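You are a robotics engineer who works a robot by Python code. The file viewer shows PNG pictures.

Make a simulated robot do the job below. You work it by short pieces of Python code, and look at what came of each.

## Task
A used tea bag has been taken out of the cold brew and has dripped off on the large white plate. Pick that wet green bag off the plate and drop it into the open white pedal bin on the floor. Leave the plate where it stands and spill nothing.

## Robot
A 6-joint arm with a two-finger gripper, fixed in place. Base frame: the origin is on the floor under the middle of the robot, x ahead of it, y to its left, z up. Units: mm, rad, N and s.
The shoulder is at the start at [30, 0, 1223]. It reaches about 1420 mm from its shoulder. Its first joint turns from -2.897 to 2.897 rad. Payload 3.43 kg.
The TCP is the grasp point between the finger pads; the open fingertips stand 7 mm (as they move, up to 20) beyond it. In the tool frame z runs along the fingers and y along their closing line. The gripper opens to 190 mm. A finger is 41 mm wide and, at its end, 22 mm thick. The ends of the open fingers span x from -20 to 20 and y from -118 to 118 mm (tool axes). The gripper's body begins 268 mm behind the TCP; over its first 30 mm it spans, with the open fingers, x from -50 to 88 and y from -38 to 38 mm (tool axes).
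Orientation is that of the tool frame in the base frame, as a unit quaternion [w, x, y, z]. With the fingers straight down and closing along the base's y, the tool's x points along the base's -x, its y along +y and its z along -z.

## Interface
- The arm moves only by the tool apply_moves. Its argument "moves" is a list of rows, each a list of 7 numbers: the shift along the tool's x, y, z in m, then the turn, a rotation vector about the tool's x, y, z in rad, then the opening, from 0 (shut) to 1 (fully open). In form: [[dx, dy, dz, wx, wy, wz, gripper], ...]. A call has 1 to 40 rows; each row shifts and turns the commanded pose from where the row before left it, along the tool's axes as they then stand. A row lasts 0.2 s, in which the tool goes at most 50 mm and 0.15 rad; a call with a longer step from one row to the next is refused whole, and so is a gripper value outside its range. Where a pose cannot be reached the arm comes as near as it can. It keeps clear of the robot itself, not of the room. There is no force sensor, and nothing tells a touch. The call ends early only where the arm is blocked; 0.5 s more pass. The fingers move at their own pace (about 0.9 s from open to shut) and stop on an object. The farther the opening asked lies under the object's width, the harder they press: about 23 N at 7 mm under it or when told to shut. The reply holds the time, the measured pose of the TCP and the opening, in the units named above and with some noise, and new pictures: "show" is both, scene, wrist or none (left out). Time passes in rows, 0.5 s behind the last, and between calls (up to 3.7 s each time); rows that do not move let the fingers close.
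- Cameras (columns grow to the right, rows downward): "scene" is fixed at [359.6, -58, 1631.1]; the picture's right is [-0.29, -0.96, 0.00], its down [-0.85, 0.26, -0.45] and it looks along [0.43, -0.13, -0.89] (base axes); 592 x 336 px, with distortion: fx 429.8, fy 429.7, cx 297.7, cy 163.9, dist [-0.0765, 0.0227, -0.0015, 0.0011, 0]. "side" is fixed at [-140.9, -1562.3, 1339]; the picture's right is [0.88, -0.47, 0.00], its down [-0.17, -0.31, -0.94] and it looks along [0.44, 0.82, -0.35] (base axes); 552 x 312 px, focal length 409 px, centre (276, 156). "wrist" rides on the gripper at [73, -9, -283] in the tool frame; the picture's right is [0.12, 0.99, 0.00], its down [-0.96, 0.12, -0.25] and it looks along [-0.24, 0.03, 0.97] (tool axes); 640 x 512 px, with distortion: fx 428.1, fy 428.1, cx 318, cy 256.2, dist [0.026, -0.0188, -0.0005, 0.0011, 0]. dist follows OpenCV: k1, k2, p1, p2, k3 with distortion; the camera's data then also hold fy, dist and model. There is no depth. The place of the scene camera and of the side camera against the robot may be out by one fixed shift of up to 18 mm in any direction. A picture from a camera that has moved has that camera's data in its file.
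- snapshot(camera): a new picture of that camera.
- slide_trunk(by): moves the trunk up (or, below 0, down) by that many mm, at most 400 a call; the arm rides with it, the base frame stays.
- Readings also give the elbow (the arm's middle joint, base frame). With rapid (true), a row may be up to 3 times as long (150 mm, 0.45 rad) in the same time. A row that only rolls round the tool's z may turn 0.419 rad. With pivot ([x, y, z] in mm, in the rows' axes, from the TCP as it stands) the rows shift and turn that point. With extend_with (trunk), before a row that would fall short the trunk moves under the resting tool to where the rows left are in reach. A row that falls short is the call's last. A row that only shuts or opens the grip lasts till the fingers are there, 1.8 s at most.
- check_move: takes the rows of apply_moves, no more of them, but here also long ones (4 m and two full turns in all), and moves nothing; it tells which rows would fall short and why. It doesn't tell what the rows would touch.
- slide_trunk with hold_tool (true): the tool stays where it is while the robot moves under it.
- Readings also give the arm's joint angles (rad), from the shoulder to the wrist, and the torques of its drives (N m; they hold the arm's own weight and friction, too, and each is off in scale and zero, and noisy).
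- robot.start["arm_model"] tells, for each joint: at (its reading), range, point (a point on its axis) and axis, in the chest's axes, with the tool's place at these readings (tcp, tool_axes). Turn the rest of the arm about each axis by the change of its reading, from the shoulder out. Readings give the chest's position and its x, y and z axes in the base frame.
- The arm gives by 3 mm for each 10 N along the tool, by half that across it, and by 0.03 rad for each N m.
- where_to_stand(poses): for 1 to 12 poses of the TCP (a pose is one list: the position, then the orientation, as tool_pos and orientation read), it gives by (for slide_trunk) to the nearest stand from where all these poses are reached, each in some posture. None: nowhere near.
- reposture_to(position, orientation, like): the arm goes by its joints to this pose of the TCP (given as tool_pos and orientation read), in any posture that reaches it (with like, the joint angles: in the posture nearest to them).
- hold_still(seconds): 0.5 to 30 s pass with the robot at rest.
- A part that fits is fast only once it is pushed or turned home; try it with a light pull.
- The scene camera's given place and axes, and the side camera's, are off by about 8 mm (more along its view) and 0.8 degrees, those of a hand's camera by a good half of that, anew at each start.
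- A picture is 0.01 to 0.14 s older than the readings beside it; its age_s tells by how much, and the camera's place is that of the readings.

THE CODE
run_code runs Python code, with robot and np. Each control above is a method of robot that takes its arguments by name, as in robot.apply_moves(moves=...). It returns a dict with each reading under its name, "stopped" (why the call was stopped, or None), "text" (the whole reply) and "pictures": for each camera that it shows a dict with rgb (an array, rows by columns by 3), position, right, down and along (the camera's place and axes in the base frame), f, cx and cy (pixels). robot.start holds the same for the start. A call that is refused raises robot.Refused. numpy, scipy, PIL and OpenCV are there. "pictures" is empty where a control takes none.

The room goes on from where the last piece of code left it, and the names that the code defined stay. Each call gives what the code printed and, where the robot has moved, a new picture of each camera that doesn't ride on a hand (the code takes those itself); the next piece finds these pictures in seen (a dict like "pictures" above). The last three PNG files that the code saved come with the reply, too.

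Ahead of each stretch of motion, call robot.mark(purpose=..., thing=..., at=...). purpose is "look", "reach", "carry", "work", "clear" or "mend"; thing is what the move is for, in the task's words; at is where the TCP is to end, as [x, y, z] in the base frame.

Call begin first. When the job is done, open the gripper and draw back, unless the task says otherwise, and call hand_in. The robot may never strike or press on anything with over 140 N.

Request:
begin()

```text
The code runs in /workdir/runs/start0.
time_s: 0.0
tool_pos: [621.0, -386.8, 1141.5]
orientation: [0.001, 0.0, 1.0, 0.0]
width: 190.2
joint angles: [0.581, 0.475, 0.0, 1.56, 0.0, 1.108, -0.581]
joint torques: [-1.68, -37.57, 0.65, -11.11, -0.12, -1.09, 0.77]
elbow: [278.6, -164.2, 1707.1]
trunk travel left (down, up): [-200.0, 240.0]
chest position: [1.9, 0.2, 1220.9]
chest axes: [[1.0, -0.0001, -0.0007], [0.0001, 1.0, 0.0], [0.0007, 0.0, 1.0]]
at 0 s; pictures: scene, side
```

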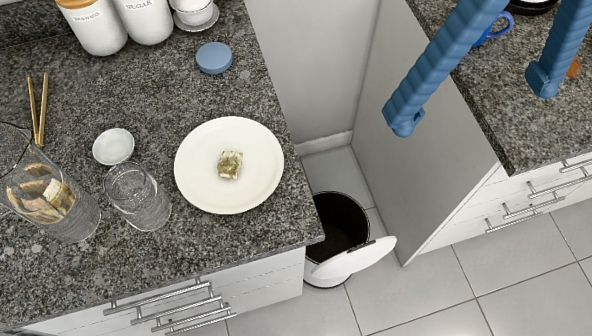

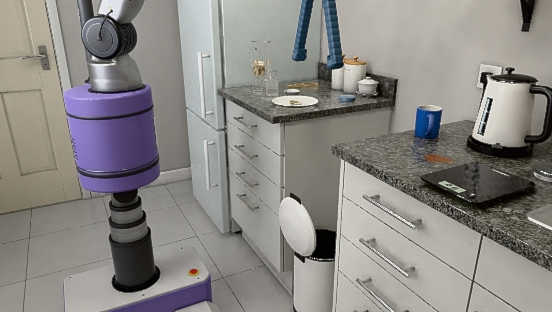

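```python
from PIL import Image
import cv2
print(robot.start.keys())
print(robot.start['arm_model'])
P0 = robot.start['pictures']
for k,v in P0.items():
    print(k,{a:b for a,b in v.items() if a!='rgb'})
w = robot.snapshot(camera='wrist')
W0 = w['pictures']['wrist']
print({a:b for a,b in W0.items() if a!='rgb'})
Image.fromarray(W0['rgb']).resize((1280,1024),Image.LANCZOS).save('w0.png')
Image.fromarray(P0['scene']['rgb']).resize((592*3,336*3),Image.LANCZOS).save('sc0.png')
Image.fromarray(P0['side']['rgb']).resize((552*3,312*3),Image.LANCZOS).save('si0.png')
```

```text
dict_keys(['stopped', 'text', 'time_s', 'tool_pos', 'orientation', 'width', 'joint angles', 'joint torques', 'elbow', 'trunk travel left (down, up)', 'chest position', 'chest axes', 'pictures', 'arm_model'])
{'at': [0.58032, 0.47421, 0.0, 1.5598, 0.0, 1.10776, -0.58032], 'range': [[-2.86234, 2.86234], [-1.46608, 2.05949], [0.0, 0.0], [0.03491, 2.56563], [-2.86234, 2.86234], [-2.00713, 2.00713], [-3.00197, 3.00197]], 'point': [[29.2, 0.0, -176.5], [29.1, 0.1, 1.5], [94.3, -42.7, 153.7], [279.9, -164.6, 488.3], [399.6, -243.1, 467.2], [618.5, -386.5, 336.7], [618.6, -386.5, 266.7]], 'axis': [[0.0007, 0.0, -1.0], [0.5483, 0.8363, 0.0004], [0.0, 0.0, 0.0], [0.5483, 0.8363, 0.0004], [0.7485, -0.4905, -0.4462], [0.5483, 0.8363, 0.0003], [0.0006, 0.0, -1.0]], 'slides': [False, False, False, False, False, False, False], 'tcp': [618.8, -386.5, -78.3], 'tool_axes': [[-1.0, -0.0001, -0.0006], [-0.0001, 1.0, 0.0], [0.0006, 0.0, -1.0]]}
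scene {'position': array([ 359.6,  -58. , 1631.1]), 'right': array([-0.2899, -0.9571,  0.    ]), 'down': array([-0.8548,  0.2589, -0.4497]), 'along': array([ 0.4304, -0.1304, -0.8932]), 'f': 429.8, 'cx': 297.7, 'cy': 163.9, 'fy': 429.7, 'dist': array([-0.0765,  0.0227, -0.0015,  0.0011,  0.    ]), 'model': 'radial', 'age_s': 0.11}
wrist {'position': array([ 548.2, -394.8, 1422.8]), 'right': array([-1.190e-01,  9.929e-01, -2.000e-04]), 'down': array([0.9622, 0.1154, 0.2468]), 'along': array([ 0.245 ,  0.0292, -0.9691]), 'f': 428.1, 'cx': 318.0, 'cy': 256.2, 'fy': 428.1, 'dist': array([ 0.026 , -0.0188, -0.0005,  0.0011,  0.    ]), 'model': 'radial', 'age_s': 0.045}
side {'position': array([ -140.9, -1562.3,  1339. ]), 'right': array([ 0.8803, -0.4744,  0.    ]), 'down': array([-0.1679, -0.3116, -0.9353]), 'along': array([ 0.4437,  0.8233, -0.3539]), 'f': 408.8, 'cx': 276.0, 'cy': 156.0, 'age_s': 0.085}
{'position': array([ 547.9, -393.9, 1423.7]), 'right': array([-1.193e-01,  9.929e-01,  3.000e-04]), 'down': array([0.9623, 0.1154, 0.2463]), 'along': array([ 0.2445,  0.0297, -0.9692]), 'f': 428.1, 'cx': 318.0, 'cy': 256.2, 'fy': 428.1, 'dist': array([ 0.026 , -0.0188, -0.0005,  0.0011,  0.    ]), 'model': 'radial', 'age_s': 0.02}
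at 2 s; pictures: w0.png, sc0.png, si0.png
```

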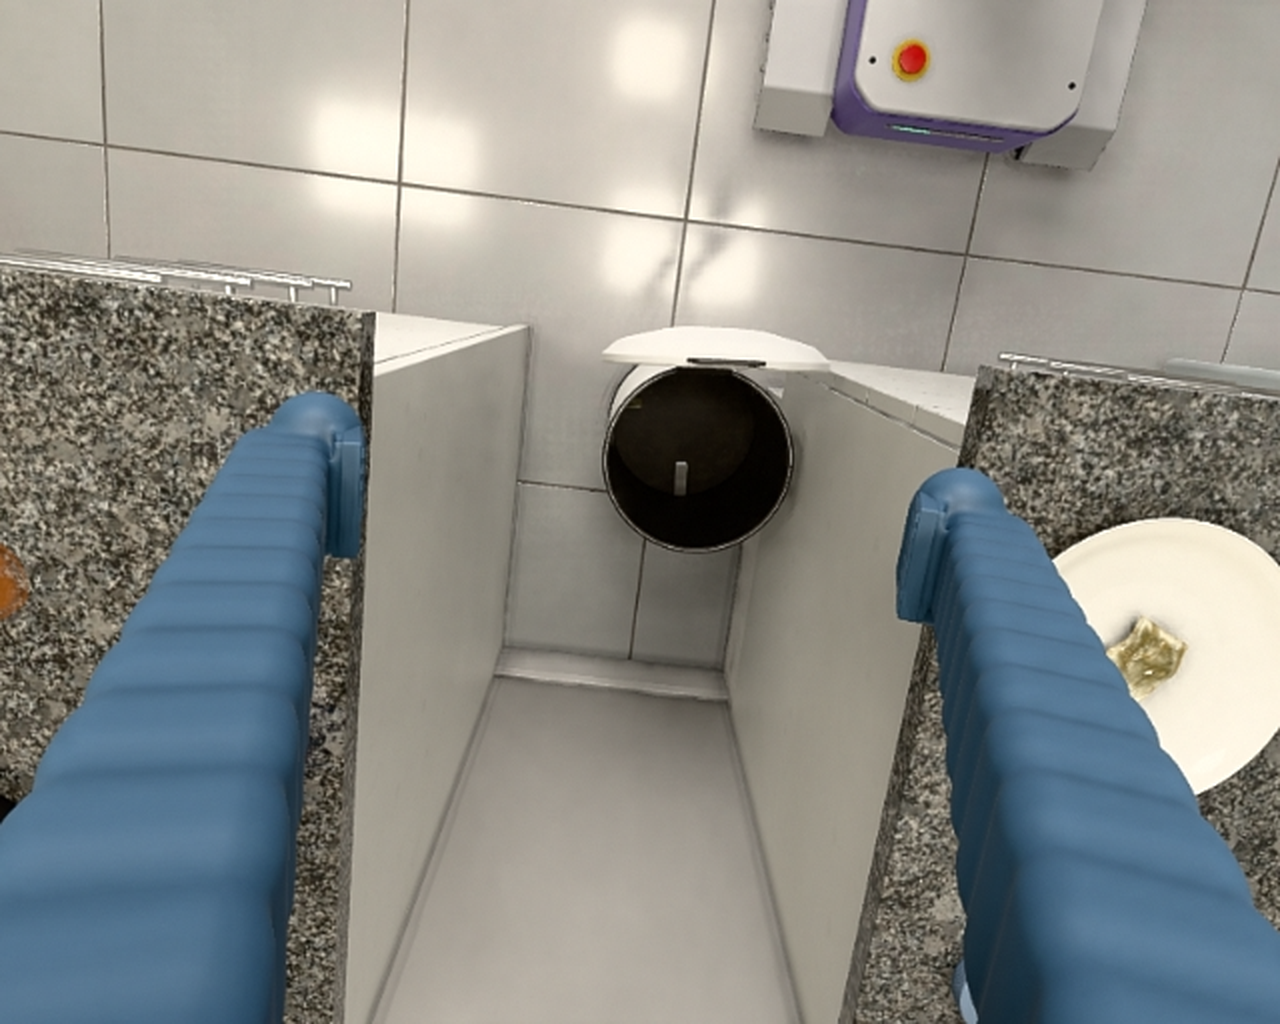

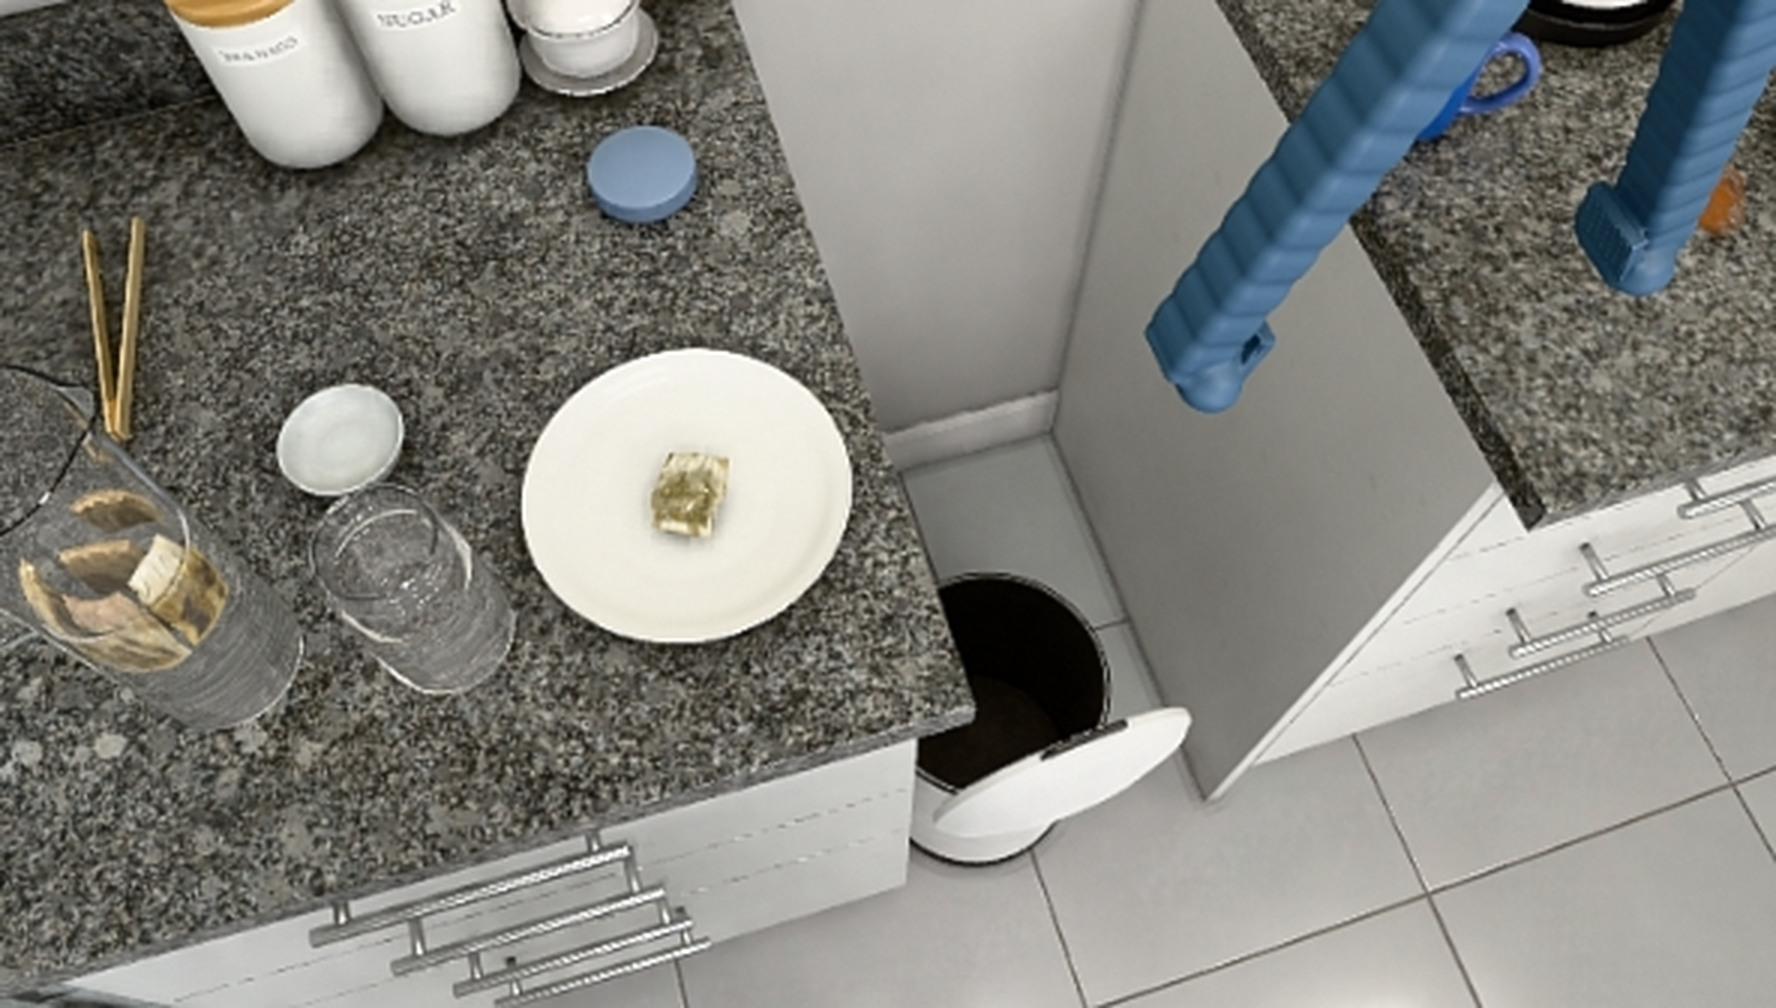

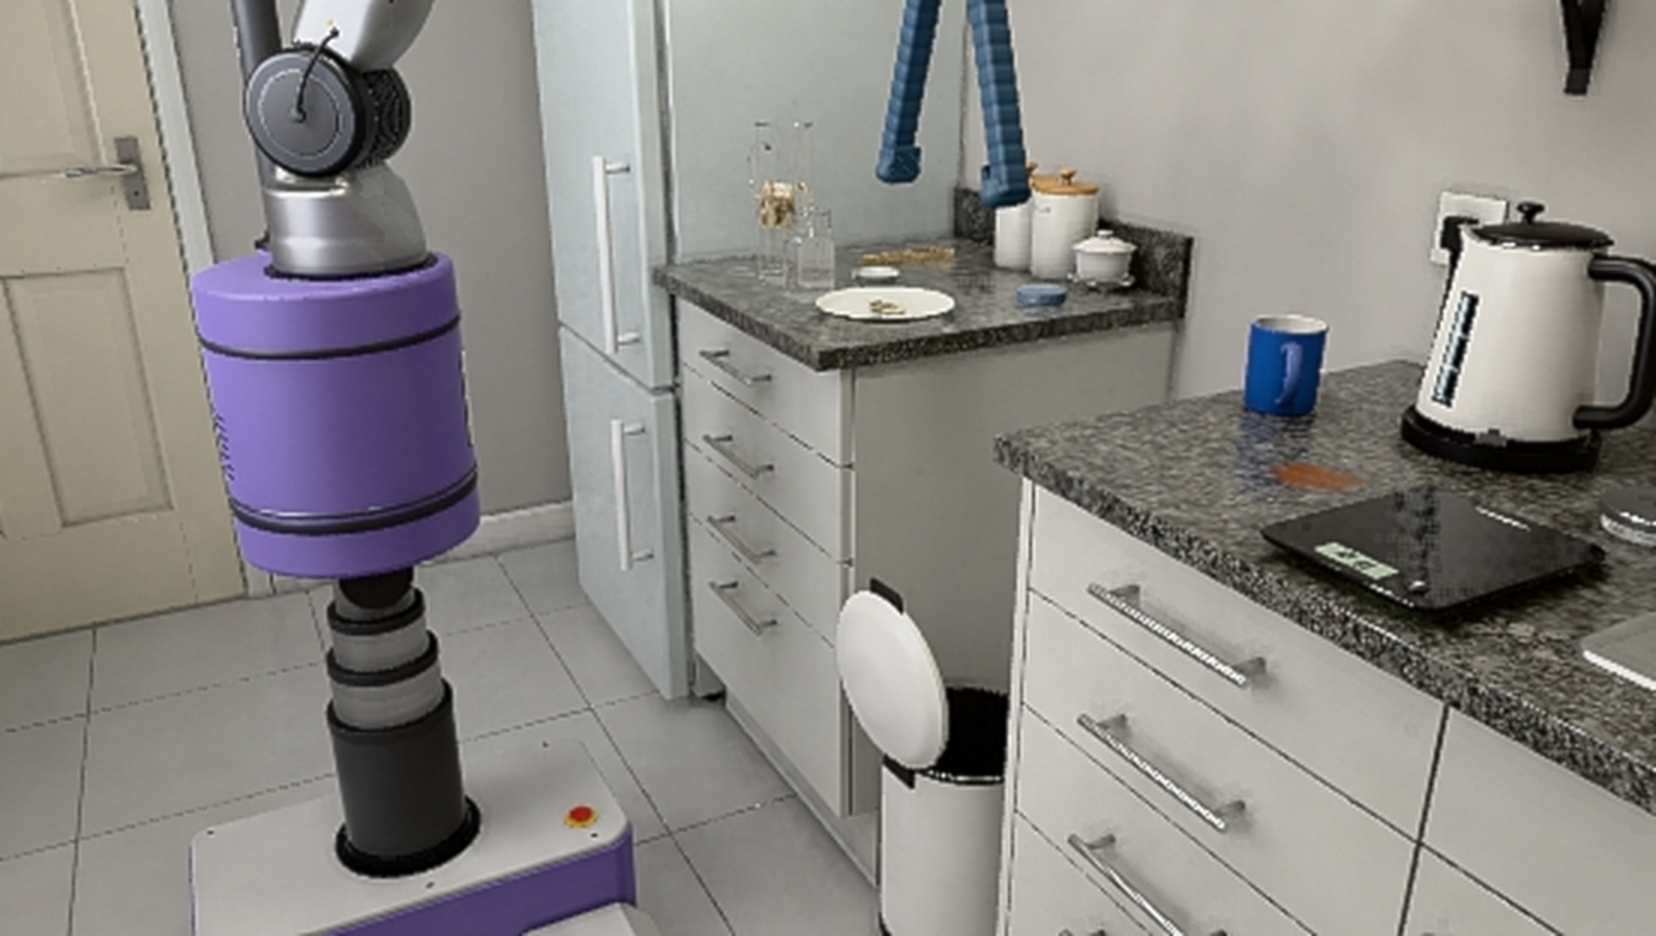

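```python
from scipy.spatial.transform import Rotation as Rot
def Kd(c):
    K=np.array([[c['f'],0,c['cx']],[0,c.get('fy',c['f']),c['cy']],[0,0,1.]])
    d=np.array(c.get('dist',np.zeros(5)),float)
    return K,d
def ray(c,u,v):
    K,d=Kd(c)
    p=cv2.undistortPoints(np.array([[[u,v]]],float),K,d)[0,0]
    r=p[0]*np.array(c['right'])+p[1]*np.array(c['down'])+np.array(c['along'])
    return np.array(c['position'],float), r/np.linalg.norm(r)
def onz(c,u,v,z):
    o,r=ray(c,u,v); return o+r*(z-o[2])/r[2]
def proj(c,P):
    K,d=Kd(c)
    R=np.array([c['right'],c['down'],c['along']])
    q=(np.atleast_2d(P)-c['position'])@R.T
    return cv2.projectPoints(q.astype(float),np.zeros(3),np.zeros(3),K,d)[0][:,0]
def tri(obs):
    A=np.zeros((3,3));b=np.zeros(3);rs=[]
    for c,u,v in obs:
        o,r=ray(c,u,v);M=np.eye(3)-np.outer(r,r);A+=M;b+=M@o;rs.append((o,M))
    p=np.linalg.solve(A,b)
    return p.round(1),[round(float(np.linalg.norm(M@(p-o))),1) for o,M in rs]
def crop(c,box,s,name):
    x0,y0,x1,y1=box
    im=Image.fromarray(c['rgb']).crop(box).resize(((x1-x0)*s,(y1-y0)*s),Image.BICUBIC)
    im.save(name)
SC=P0['scene'];SI=P0['side']
def f(u,s): return (u+0.5)/s-0.5
print('bag',tri([(SC,f(690,3),f(494,3)),(SI,f(886,3),f(306,3)),(W0,f(1148,2),f(657,2))]))
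print('bag',tri([(SC,f(690,3),f(494,3)),(W0,f(1148,2),f(657,2))]))
print('bag',tri([(SC,f(690,3),f(494,3)),(SI,f(886,3),f(306,3))]))
print('counter corner',tri([(SC,f(973,3),f(707,3)),(SI,f(820,3),f(352,3)),(W0,f(992,2),f(367,2))]))
print('counter2 corner',tri([(SC,f(1545,3),f(515,3)),(SI,f(997,3),f(436,3)),(W0,f(362,2),f(312,2))]))
print('lid top',tri([(SC,f(1085,3),f(738,3)),(SI,f(886,3),f(587,3)),(W0,f(727,2),f(362,2))]))
crop(SC,(165,105,295,225),8,'a.png')
crop(W0,(510,245,640,405),7,'b.png')
crop(SI,(260,80,330,115),16,'c.png')
```

```text
bag (array([743.8, -49. , 922.7]), [10.5, 23.0, 14.5])
bag (array([736.3, -41.6, 913.9]), [4.4, 4.4])
bag (array([754.2, -46.6, 920.9]), [15.9, 15.9])
counter corner (array([ 571.7, -177. ,  908. ]), [13.8, 18.9, 7.7])
counter2 corner (array([ 583.1, -559.1,  906.3]), [9.4, 17.5, 8.7])
lid top (array([ 604.3, -300.5,  611.9]), [14.8, 19.0, 6.4])
at 2 s; pictures: a.png, b.png, c.png
```

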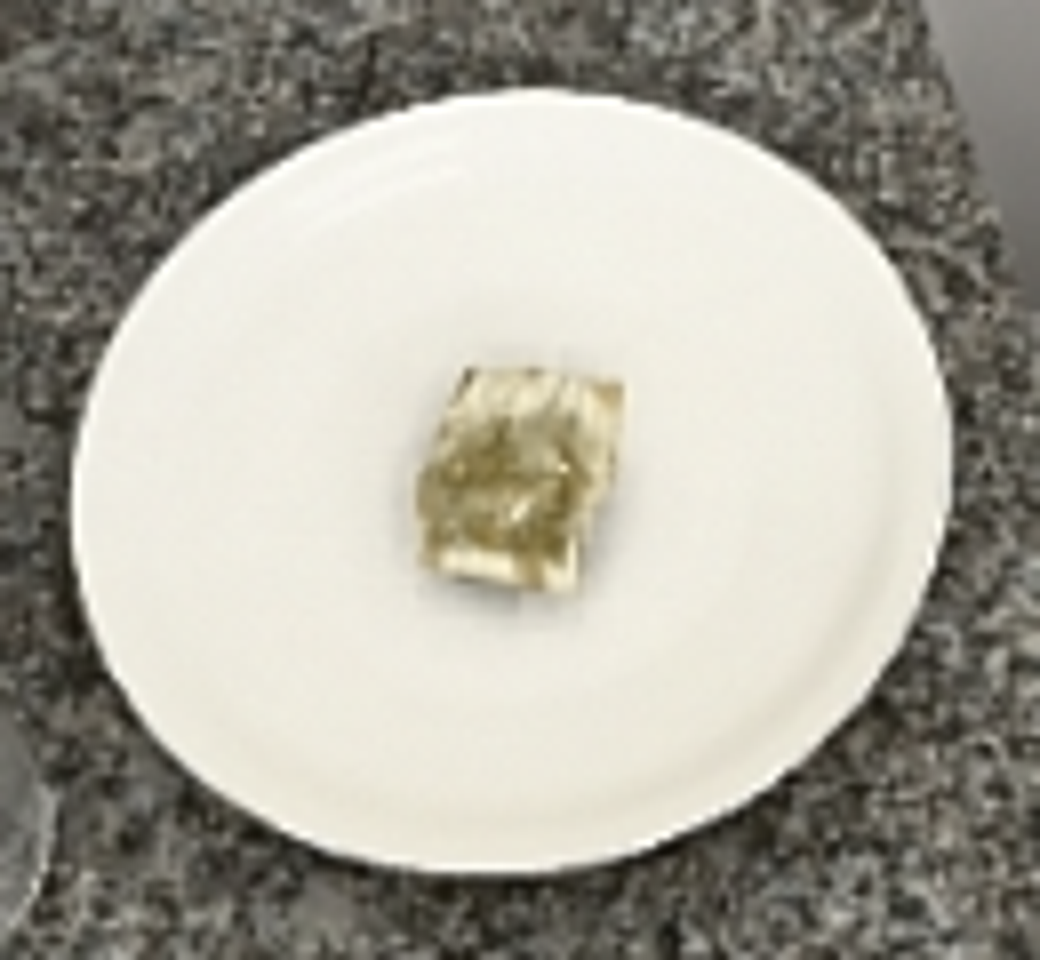

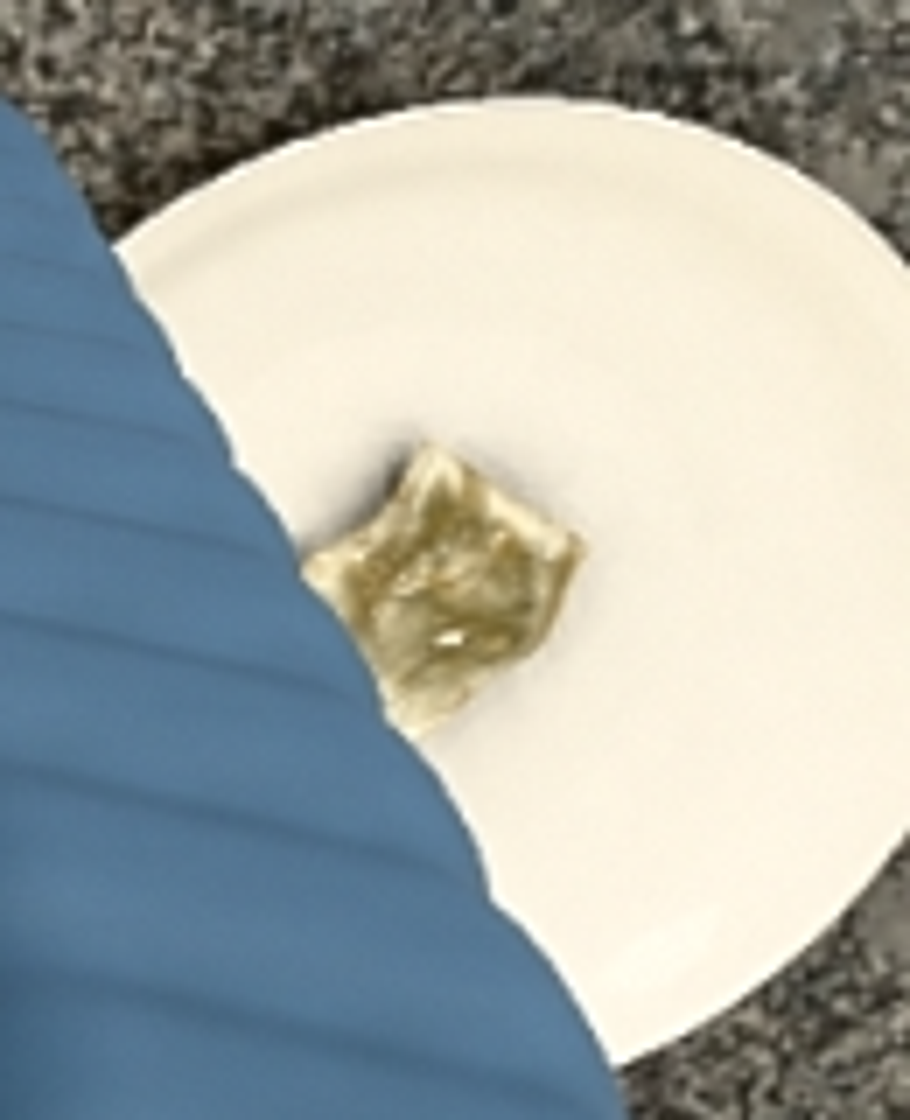

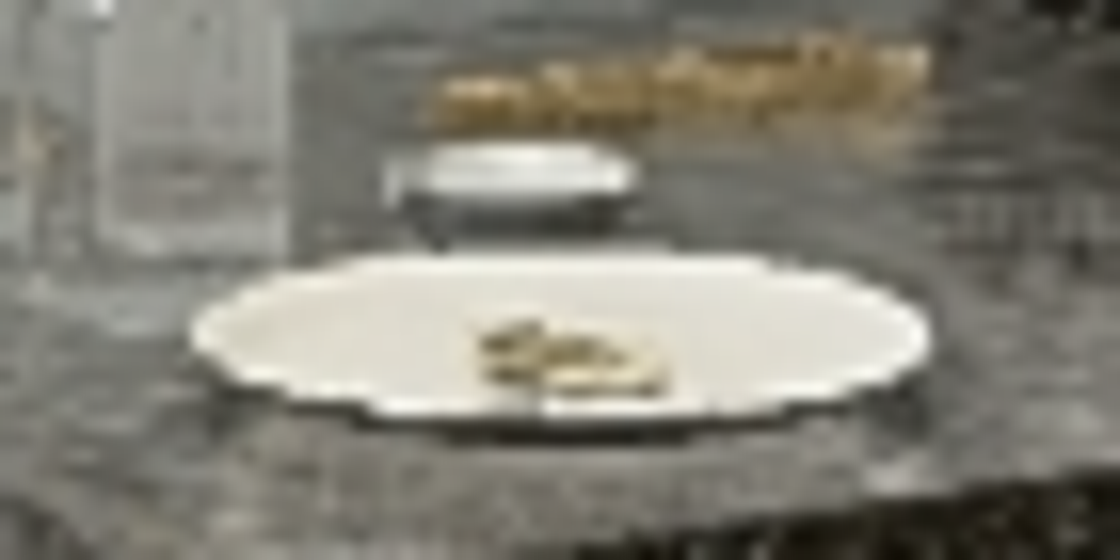

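```python
def cp(box,s,u,v): return box[0]+f(u,s), box[1]+f(v,s)
bs=(165,105);bw=(510,245)
cs=[(470,368),(627,378),(578,592),(422,570)]
for u,v in cs: print(onz(SC,*cp(bs,8,u,v),914).round(1))
print('wrist')
for u,v in [(430,440),(585,540),(415,738),(303,565)]: print(onz(W0,*cp(bw,7,u,v),914).round(1))
print(tri([(SC,*cp(bs,8,578,592)),(W0,*cp(bw,7,430,440))]))
print(tri([(SC,*cp(bs,8,422,570)),(W0,*cp(bw,7,585,540))]))
def fitc(P):
    P=np.array(P)[:,:2];A=np.c_[2*P,np.ones(len(P))];s=np.linalg.lstsq(A,(P**2).sum(1),rcond=None)[0]
    r=np.sqrt(s[2]+s[0]**2+s[1]**2);return s[:2].round(1),round(r,1),np.std(np.linalg.norm(P-s[:2],axis=1)).round(2)
ps=[(540,88),(800,170),(950,440),(850,710),(490,875),(200,745),(72,500),(200,230)]
pw=[(115,245),(300,143),(530,97),(750,145),(905,262),(905,835),(780,965),(615,1065)]
for z in [905,915,925,935,945]:
    print(z,fitc([onz(SC,*cp(bs,8,u,v),z) for u,v in ps]),fitc([onz(W0,*cp(bw,7,u,v),z) for u,v in pw]))
rw=[(603,460),(630,395),(793,455),(770,395),(697,553),(630,525),(765,522)]
rs=[(945,580),(990,572),(1060,597),(1100,650),(1111,700),(920,770),(945,793)]
rsi=[(950,686),(1000,690),(1003,778),(960,779),(925,773)]
for z in [300,330,360,390,420,450]:
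    print(z,fitc([onz(W0,f(u,2),f(v,2),z) for u,v in rw]),fitc([onz(SC,f(u,3),f(v,3),z) for u,v in rs]), [onz(SI,f(u,3),f(v,3),z).round()[:2] for u,v in rsi])
crop(W0,(280,150,430,300),7,'a.png')
crop(SC,(290,175,410,295),8,'b.png')
crop(SI,(265,180,355,312),8,'c.png')
```

```text
[773.3 -35.4 914. ]
[759.8 -70.7 914. ]
[708.7 -46.7 914. ]
[724.6 -13.3 914. ]
wrist
[704.7 -54.8 914. ]
[720.1 -22.3 914. ]
[762.  -42.3 914. ]
[731.  -71.2 914. ]
(array([710.3, -47.2, 904.7]), [2.7, 2.7])
(array([726.4, -13.4, 904.1]), [2.9, 2.9])
905 (array([752. , -40.3]), np.float64(103.7), np.float64(1.6)) (array([743.6, -36.8]), np.float64(101.6), np.float64(0.26))
915 (array([746.5, -40.6]), np.float64(102.3), np.float64(1.58)) (array([739.8, -43.7]), np.float64(99.7), np.float64(0.25))
925 (array([741.1, -40.8]), np.float64(100.8), np.float64(1.56)) (array([736. , -50.6]), np.float64(97.7), np.float64(0.25))
935 (array([735.7, -41. ]), np.float64(99.4), np.float64(1.53)) (array([732.2, -57.5]), np.float64(95.7), np.float64(0.24))
945 (array([730.3, -41.3]), np.float64(98.0), np.float64(1.51)) (array([728.5, -64.4]), np.float64(93.8), np.float64(0.24))
300 (array([ 750.9, -286.7]), np.float64(126.5), np.float64(0.9)) (array([ 751.8, -286.1]), np.float64(127.9), np.float64(2.43)) [array([ 861., -119.]), array([ 925., -168.]), array([ 787., -368.]), array([ 731., -341.]), array([ 695., -305.])]
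330 (array([ 745.5, -289.6]), np.float64(123.2), np.float64(0.88)) (array([ 742.9, -281. ]), np.float64(125.0), np.float64(2.38)) [array([ 832., -161.]), array([ 895., -208.]), array([ 760., -403.]), array([ 706., -376.]), array([ 670., -341.])]
360 (array([ 740.1, -292.5]), np.float64(119.8), np.float64(0.86)) (array([ 734.1, -275.8]), np.float64(122.1), np.float64(2.32)) [array([ 803., -203.]), array([ 864., -249.]), array([ 733., -437.]), array([ 681., -412.]), array([ 646., -377.])]
390 (array([ 734.7, -295.3]), np.float64(116.4), np.float64(0.83)) (array([ 725.2, -270.7]), np.float64(119.3), np.float64(2.27)) [array([ 774., -244.]), array([ 833., -289.]), array([ 706., -472.]), array([ 655., -447.]), array([ 622., -414.])]
420 (array([ 729.2, -298.2]), np.float64(113.0), np.float64(0.81)) (array([ 716.4, -265.6]), np.float64(116.4), np.float64(2.21)) [array([ 745., -286.]), array([ 802., -329.]), array([ 679., -506.]), array([ 630., -482.]), array([ 598., -450.])]
450 (array([ 723.8, -301. ]), np.float64(109.6), np.float64(0.78)) (array([ 707.6, -260.4]), np.float64(113.5), np.float64(2.16)) [array([ 716., -328.]), array([ 771., -369.]), array([ 653., -541.]), array([ 605., -517.]), array([ 574., -486.])]
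at 2 s; pictures: a.png, b.png, c.png
```

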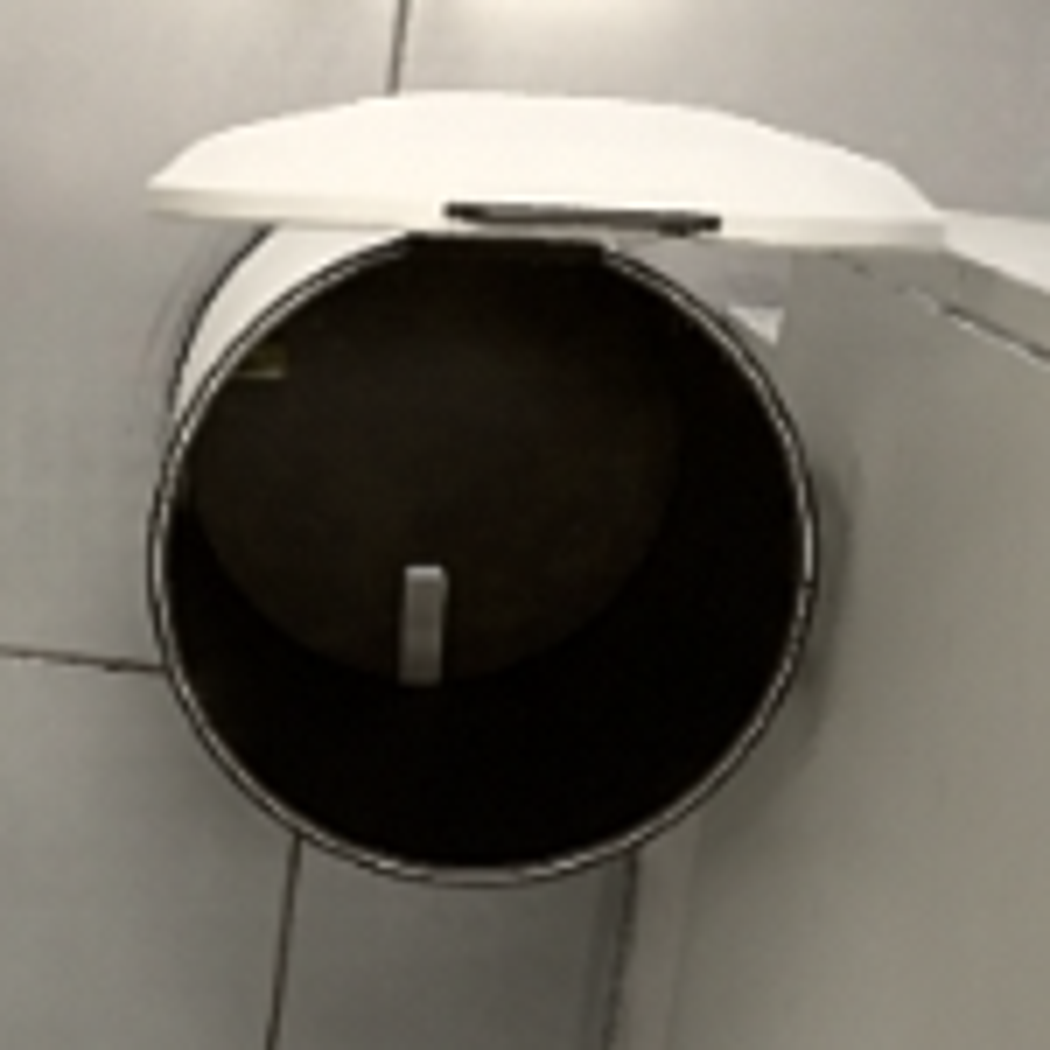

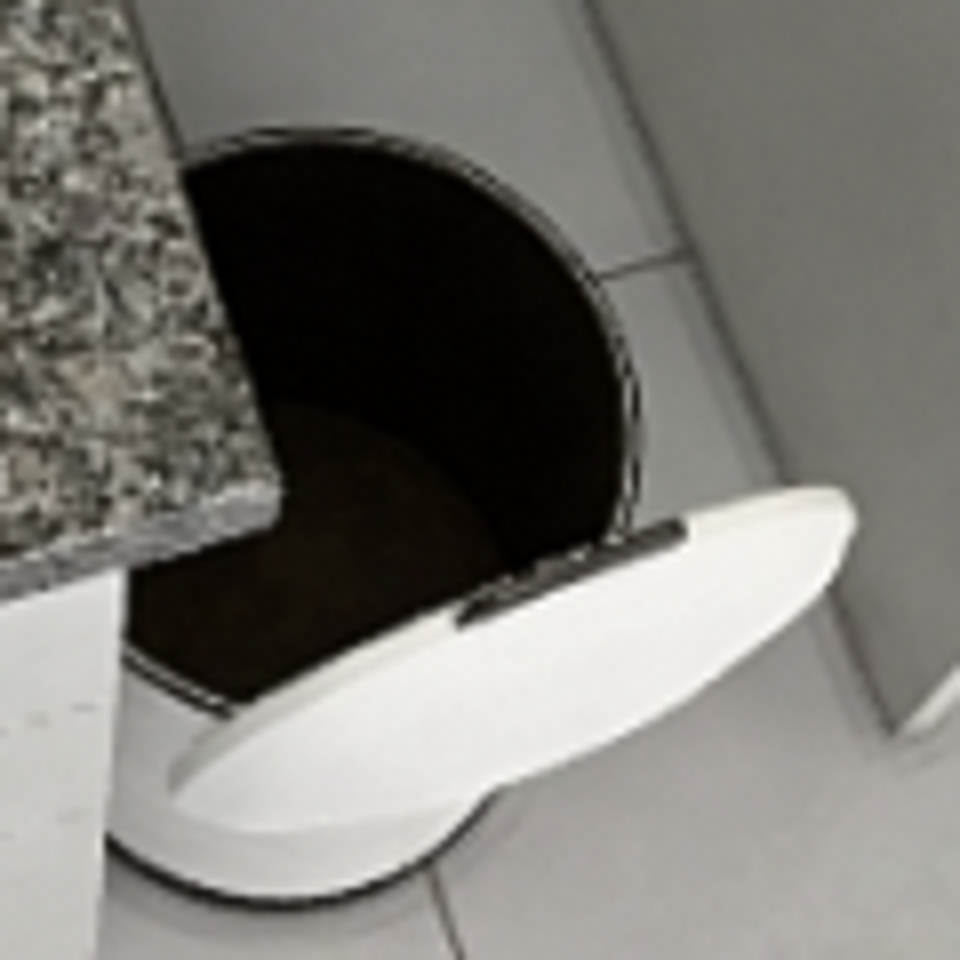

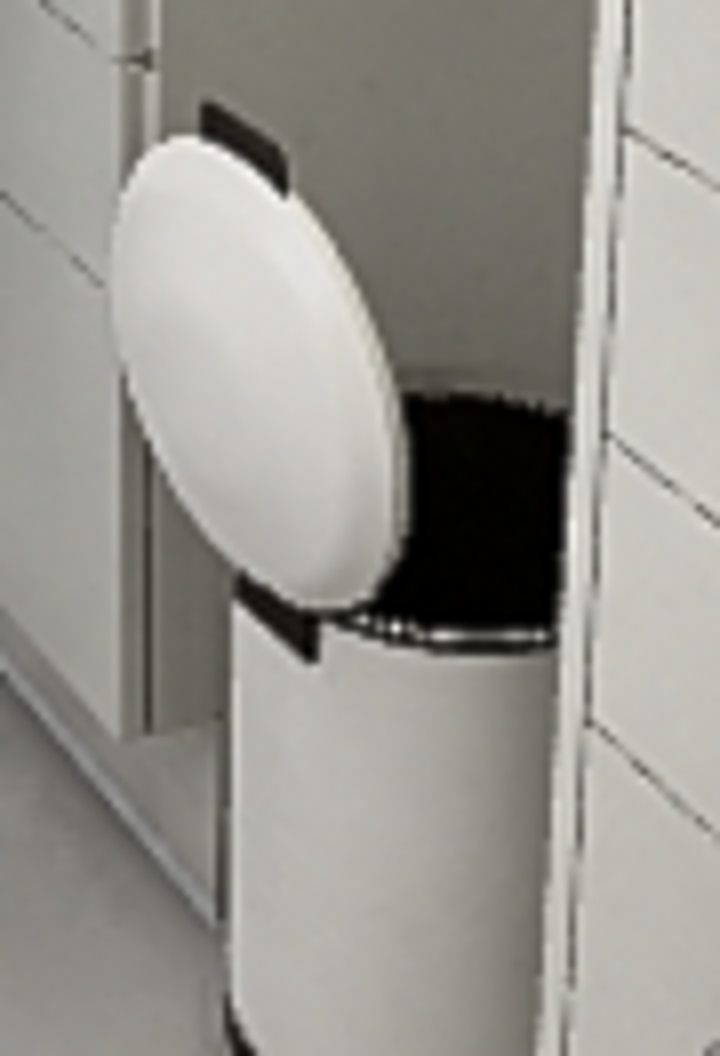

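```python
def q2R(q): return Rot.from_quat([q[1],q[2],q[3],q[0]])
def R2q(R): q=R.as_quat(); return [q[3],q[0],q[1],q[2]]
Rdown=Rot.from_matrix(np.array([[-1,0,0],[0,1,0],[0,0,-1.]]))
def Ryaw(deg,tilt=0): return Rot.from_euler('z',deg,degrees=True)*Rot.from_euler('y',-tilt,degrees=True)*Rdown
def rows_from(p0,R0,poses):
    rows=[];p=np.array(p0,float);R=R0
    for pn,Rn,g in poses:
        d=R.inv().apply(np.array(pn)-p)/1000;wv=(R.inv()*Rn).as_rotvec()
        rows.append([*map(float,d),*map(float,wv),float(np.clip(g,0,1))]);p=np.array(pn,float);R=Rn
    return rows
from scipy.interpolate import BSpline
def path(ctrl,R0,R1,g0,g1,vmax=42,ramp=3,rs=(0,1),gs=(0,1)):
    ctrl=np.array(ctrl,float);k=min(3,len(ctrl)-1);n=len(ctrl)
    t=np.r_[np.zeros(k),np.linspace(0,1,n-k+1),np.ones(k)]
    C=BSpline(t,ctrl,k)(np.linspace(0,1,600));s=np.r_[0,np.cumsum(np.linalg.norm(np.diff(C,axis=0),axis=1))]
    N=2
    while True:
        i=np.arange(N);wt=np.minimum(1,np.minimum((i+.7)/ramp,(N-1-i+.7)/ramp));st=wt/wt.sum()*s[-1]
        if st.max()<=vmax:break
        N+=1
    ss=np.cumsum(st);out=[];dv=(R0.inv()*R1).as_rotvec()
    for x in ss:
        a=x/s[-1];p=np.array([np.interp(x,s,C[:,j]) for j in range(3)])
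        ar=np.clip((a-rs[0])/(rs[1]-rs[0]),0,1);ag=np.clip((a-gs[0])/(gs[1]-gs[0]),0,1)
        out.append((p,R0*Rot.from_rotvec(dv*ar),g0+(g1-g0)*ag))
    return out
print('glass',onz(SC,150,208,905),'pitcher',onz(SC,75,220,905))
print('glass top',tri([(SC,f(388,3),f(565,3)),(SI,f(813,3),f(212,3))]))
pc=np.array(w['tool_pos']);Rc=q2R(w['orientation'])
print(pc,w['orientation'])
poses=path([pc,[680,-200,1130],[736,-55,1090],[738,-43,1010]],Rc,Ryaw(-25),1,0.40)
rows=rows_from(pc,Rc,poses);print(len(rows))
more=rows_from(poses[-1][0],poses[-1][1],[([738,-43,930],Ryaw(-25),.4),([738,-43,1010],Ryaw(-25),.4),([740,-300,1010],Ryaw(-25),.4),([740,-300,700],Ryaw(-10),.4),([740,-300,600],Ryaw(0),.4),([740,-300,500],Ryaw(0),.4),([740,-300,430],Ryaw(0),.4)])
print(robot.check_move(moves=rows+more)['text'])
```

```text
glass [701.27120607 119.00199123 905.        ] pitcher [717.22047987 255.68930995 905.        ]
glass top (array([ 705.5,  106.4, 1037.7]), [24.0, 24.0])
Traceback (most recent call last):
  File "code4", line 30, in <module>
    pc=np.array(w['tool_pos']);Rc=q2R(w['orientation'])
                ~^^^^^^^^^^^^
KeyError: 'tool_pos'
at 2 s; pictures: none, as the robot has not moved
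```

```python
print(w.keys())
pc=np.array(robot.start['tool_pos']);Rc=q2R(robot.start['orientation'])
poses=path([pc,[680,-200,1130],[736,-55,1090],[738,-43,1010]],Rc,Ryaw(-25),1,0.40)
rows=rows_from(pc,Rc,poses);print(len(rows))
more=rows_from(poses[-1][0],poses[-1][1],[([738,-43,930],Ryaw(-25),.4),([738,-43,1010],Ryaw(-25),.4),([740,-300,1010],Ryaw(-25),.4),([740,-300,700],Ryaw(-10),.4),([740,-300,600],Ryaw(0),.4),([740,-300,500],Ryaw(0),.4),([740,-300,430],Ryaw(0),.4)])
print(robot.check_move(moves=rows+more)['text'])
for p,R,g in poses: print(p.round(),round(g,2))
```

```text
dict_keys(['stopped', 'text', 'taken', 'pictures'])
13
every row is in reach
[ 624. -378. 1141.] 0.99
[ 630. -357. 1139.] 0.95
[ 641. -324. 1136.] 0.9
[ 654. -287. 1132.] 0.84
[ 666. -250. 1126.] 0.79
[ 678. -214. 1119.] 0.73
[ 691. -178. 1110.] 0.67
[ 703. -143. 1099.] 0.61
[ 715. -109. 1084.] 0.56
[ 727.  -77. 1064.] 0.5
[ 735.  -54. 1039.] 0.45
[ 738.  -45. 1019.] 0.41
[ 738.  -43. 1010.] 0.4
at 2 s; pictures: scene, side
```

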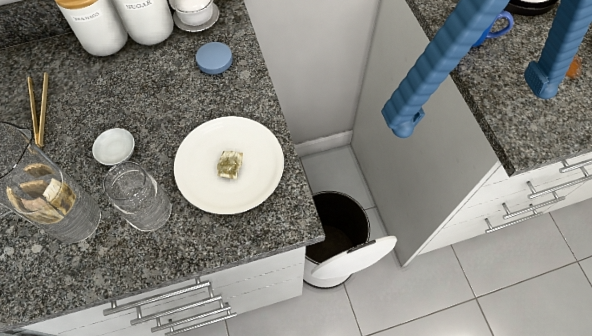

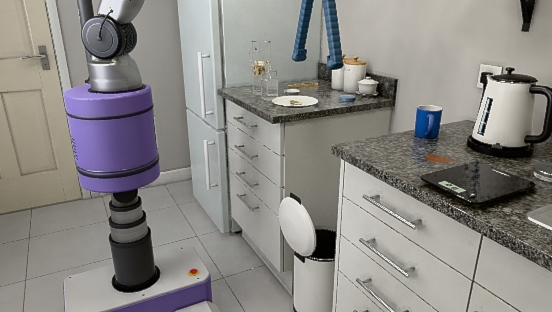

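```python
def snaps(cam,n=5):
    L=[robot.snapshot(camera=cam)['pictures'][cam] for _ in range(n)]
    c=dict(L[0])
    for k in ['position','right','down','along']: c[k]=np.mean([l[k] for l in L],0)
    c['rgb']=np.mean([l['rgb'] for l in L],0).round().astype(np.uint8)
    return c
W0a=snaps('wrist',4)
robot.mark(purpose='reach',thing='wet green tea bag',at=[738,-43,1010])
r1=robot.apply_moves(moves=rows,show='wrist')
print(r1['text'])
cmd_p,cmd_R=poses[-1][0],poses[-1][1]
W1=snaps('wrist',4)
Image.fromarray(W1['rgb']).resize((1280,1024),Image.LANCZOS).save('w1.png')
```

```text
time_s: 6.0
tool_pos: [736.6, -42.4, 1010.1]
orientation: [-0.001, 0.217, 0.976, 0.002]
width: 76.4
joint angles: [0.061, 0.585, 0.0, 1.696, 0.003, 0.864, 0.374]
joint torques: [-1.97, -39.79, -0.94, -9.34, -0.32, -0.98, 1.06]
elbow: [382.9, -20.7, 1674.0]
joints allow a turn about the tool's z of: [2.618, -3.316]
trunk travel left (down, up): [-200.0, 240.0]
chest position: [2.0, 0.4, 1220.9]
chest axes: [[1.0, 0.0, -0.0008], [0.0, 1.0, -0.0001], [0.0008, 0.0001, 1.0]]
at 6 s; pictures: scene, side, w1.png
```

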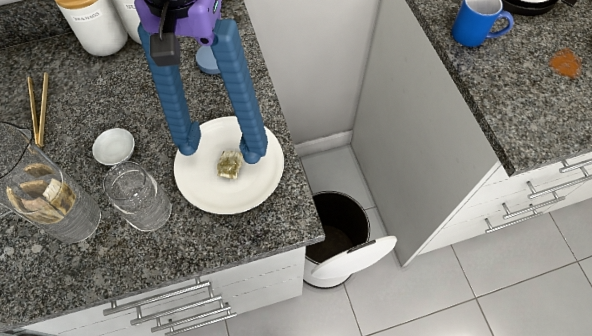

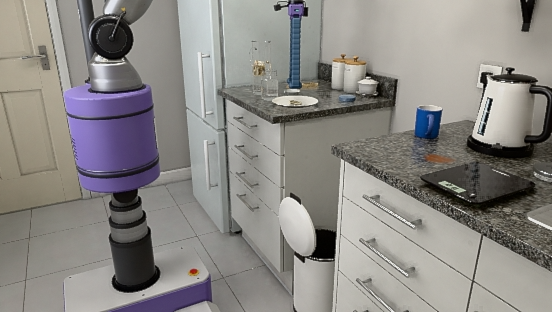

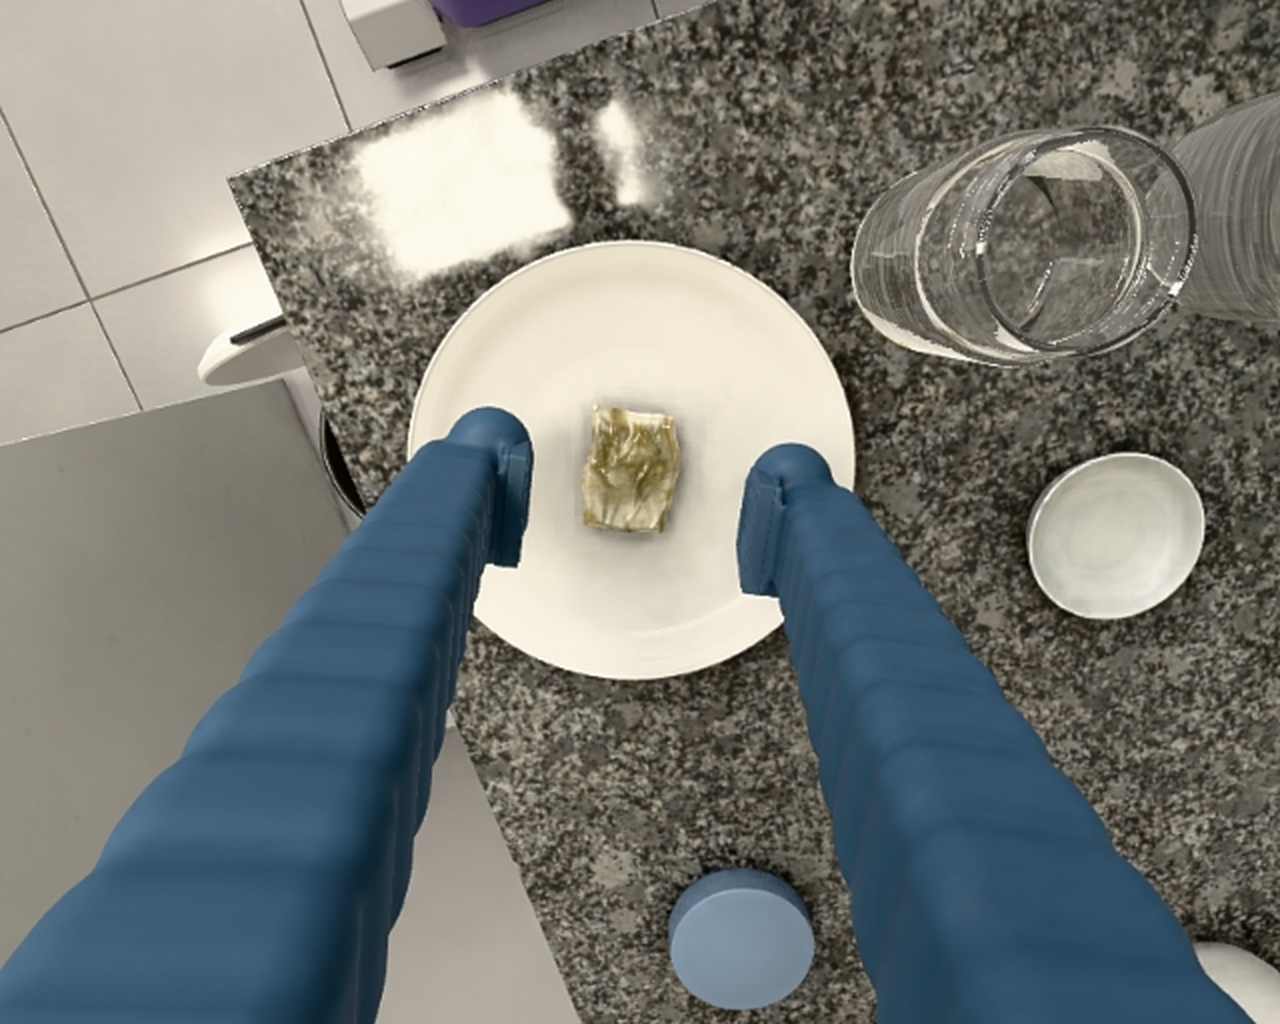

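```python
SC1=snaps('scene',5);SI1=snaps('side',5)
def ortho(c,z,xr,yr,res=1.0):
    xs=np.arange(xr[0],xr[1],res);ys=np.arange(yr[0],yr[1],res)
    Y,X=np.meshgrid(ys,xs);P=np.c_[X.ravel(),Y.ravel(),np.full(X.size,z)]
    uv=proj(c,P).reshape(len(xs),len(ys),2).astype(np.float32)
    return cv2.remap(c['rgb'],uv[...,0],uv[...,1],cv2.INTER_CUBIC)
print('corner',tri([(W0a,f(992,2),f(367,2)),(W1,f(228,2),f(179,2))]))
print('bagc1',tri([(W0a,*cp(bw,7,430,440)),(W1,f(595,2),f(406,2))]))
print('bagc2',tri([(W0a,*cp(bw,7,585,540)),(W1,f(675,2),f(417,2))]))
# plate rim
g=cv2.cvtColor(W1['rgb'],cv2.COLOR_RGB2GRAY)
p1=[(630,240),(500,281),(425,378),(760,281),(840,380),(856,460),(630,680),(520,652),(740,657)]
for z in [905,915,920,925,930,935]:
    print(z,fitc([onz(W1,f(u,2),f(v,2),z) for u,v in p1]),fitc([onz(W0a,*cp(bw,7,u,v),z) for u,v in pw]))
o=[ortho(c,910,(680,800),(-105,15),0.25) for c in (W0a,W1,SC1)]
Image.fromarray(np.hstack(o)).save('a.png')
crop(W1,(215,185,425,315),6,'b.png')
crop(SI1,(265,55,325,115),16,'c.png')
```

```text
corner (array([ 564.9, -172.6,  891.1]), [0.0, 0.0])
bagc1 (array([706.9, -50.5, 907.4]), [0.2, 0.2])
bagc2 (array([722.6, -17.7, 907.7]), [0.3, 0.3])
905 (array([742.9, -44.8]), np.float64(103.2), np.float64(0.56)) (array([743.6, -36.8]), np.float64(101.6), np.float64(0.26))
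915 (array([741. , -44.1]), np.float64(100.6), np.float64(0.54)) (array([739.8, -43.7]), np.float64(99.7), np.float64(0.25))
920 (array([740. , -43.8]), np.float64(99.3), np.float64(0.54)) (array([737.9, -47.2]), np.float64(98.7), np.float64(0.25))
925 (array([739. , -43.4]), np.float64(97.9), np.float64(0.53)) (array([736. , -50.6]), np.float64(97.7), np.float64(0.25))
930 (array([738.1, -43.1]), np.float64(96.6), np.float64(0.52)) (array([734.1, -54.1]), np.float64(96.7), np.float64(0.25))
935 (array([737.1, -42.8]), np.float64(95.3), np.float64(0.51)) (array([732.2, -57.5]), np.float64(95.7), np.float64(0.24))
at 6 s; pictures: a.png, b.png, c.png
```

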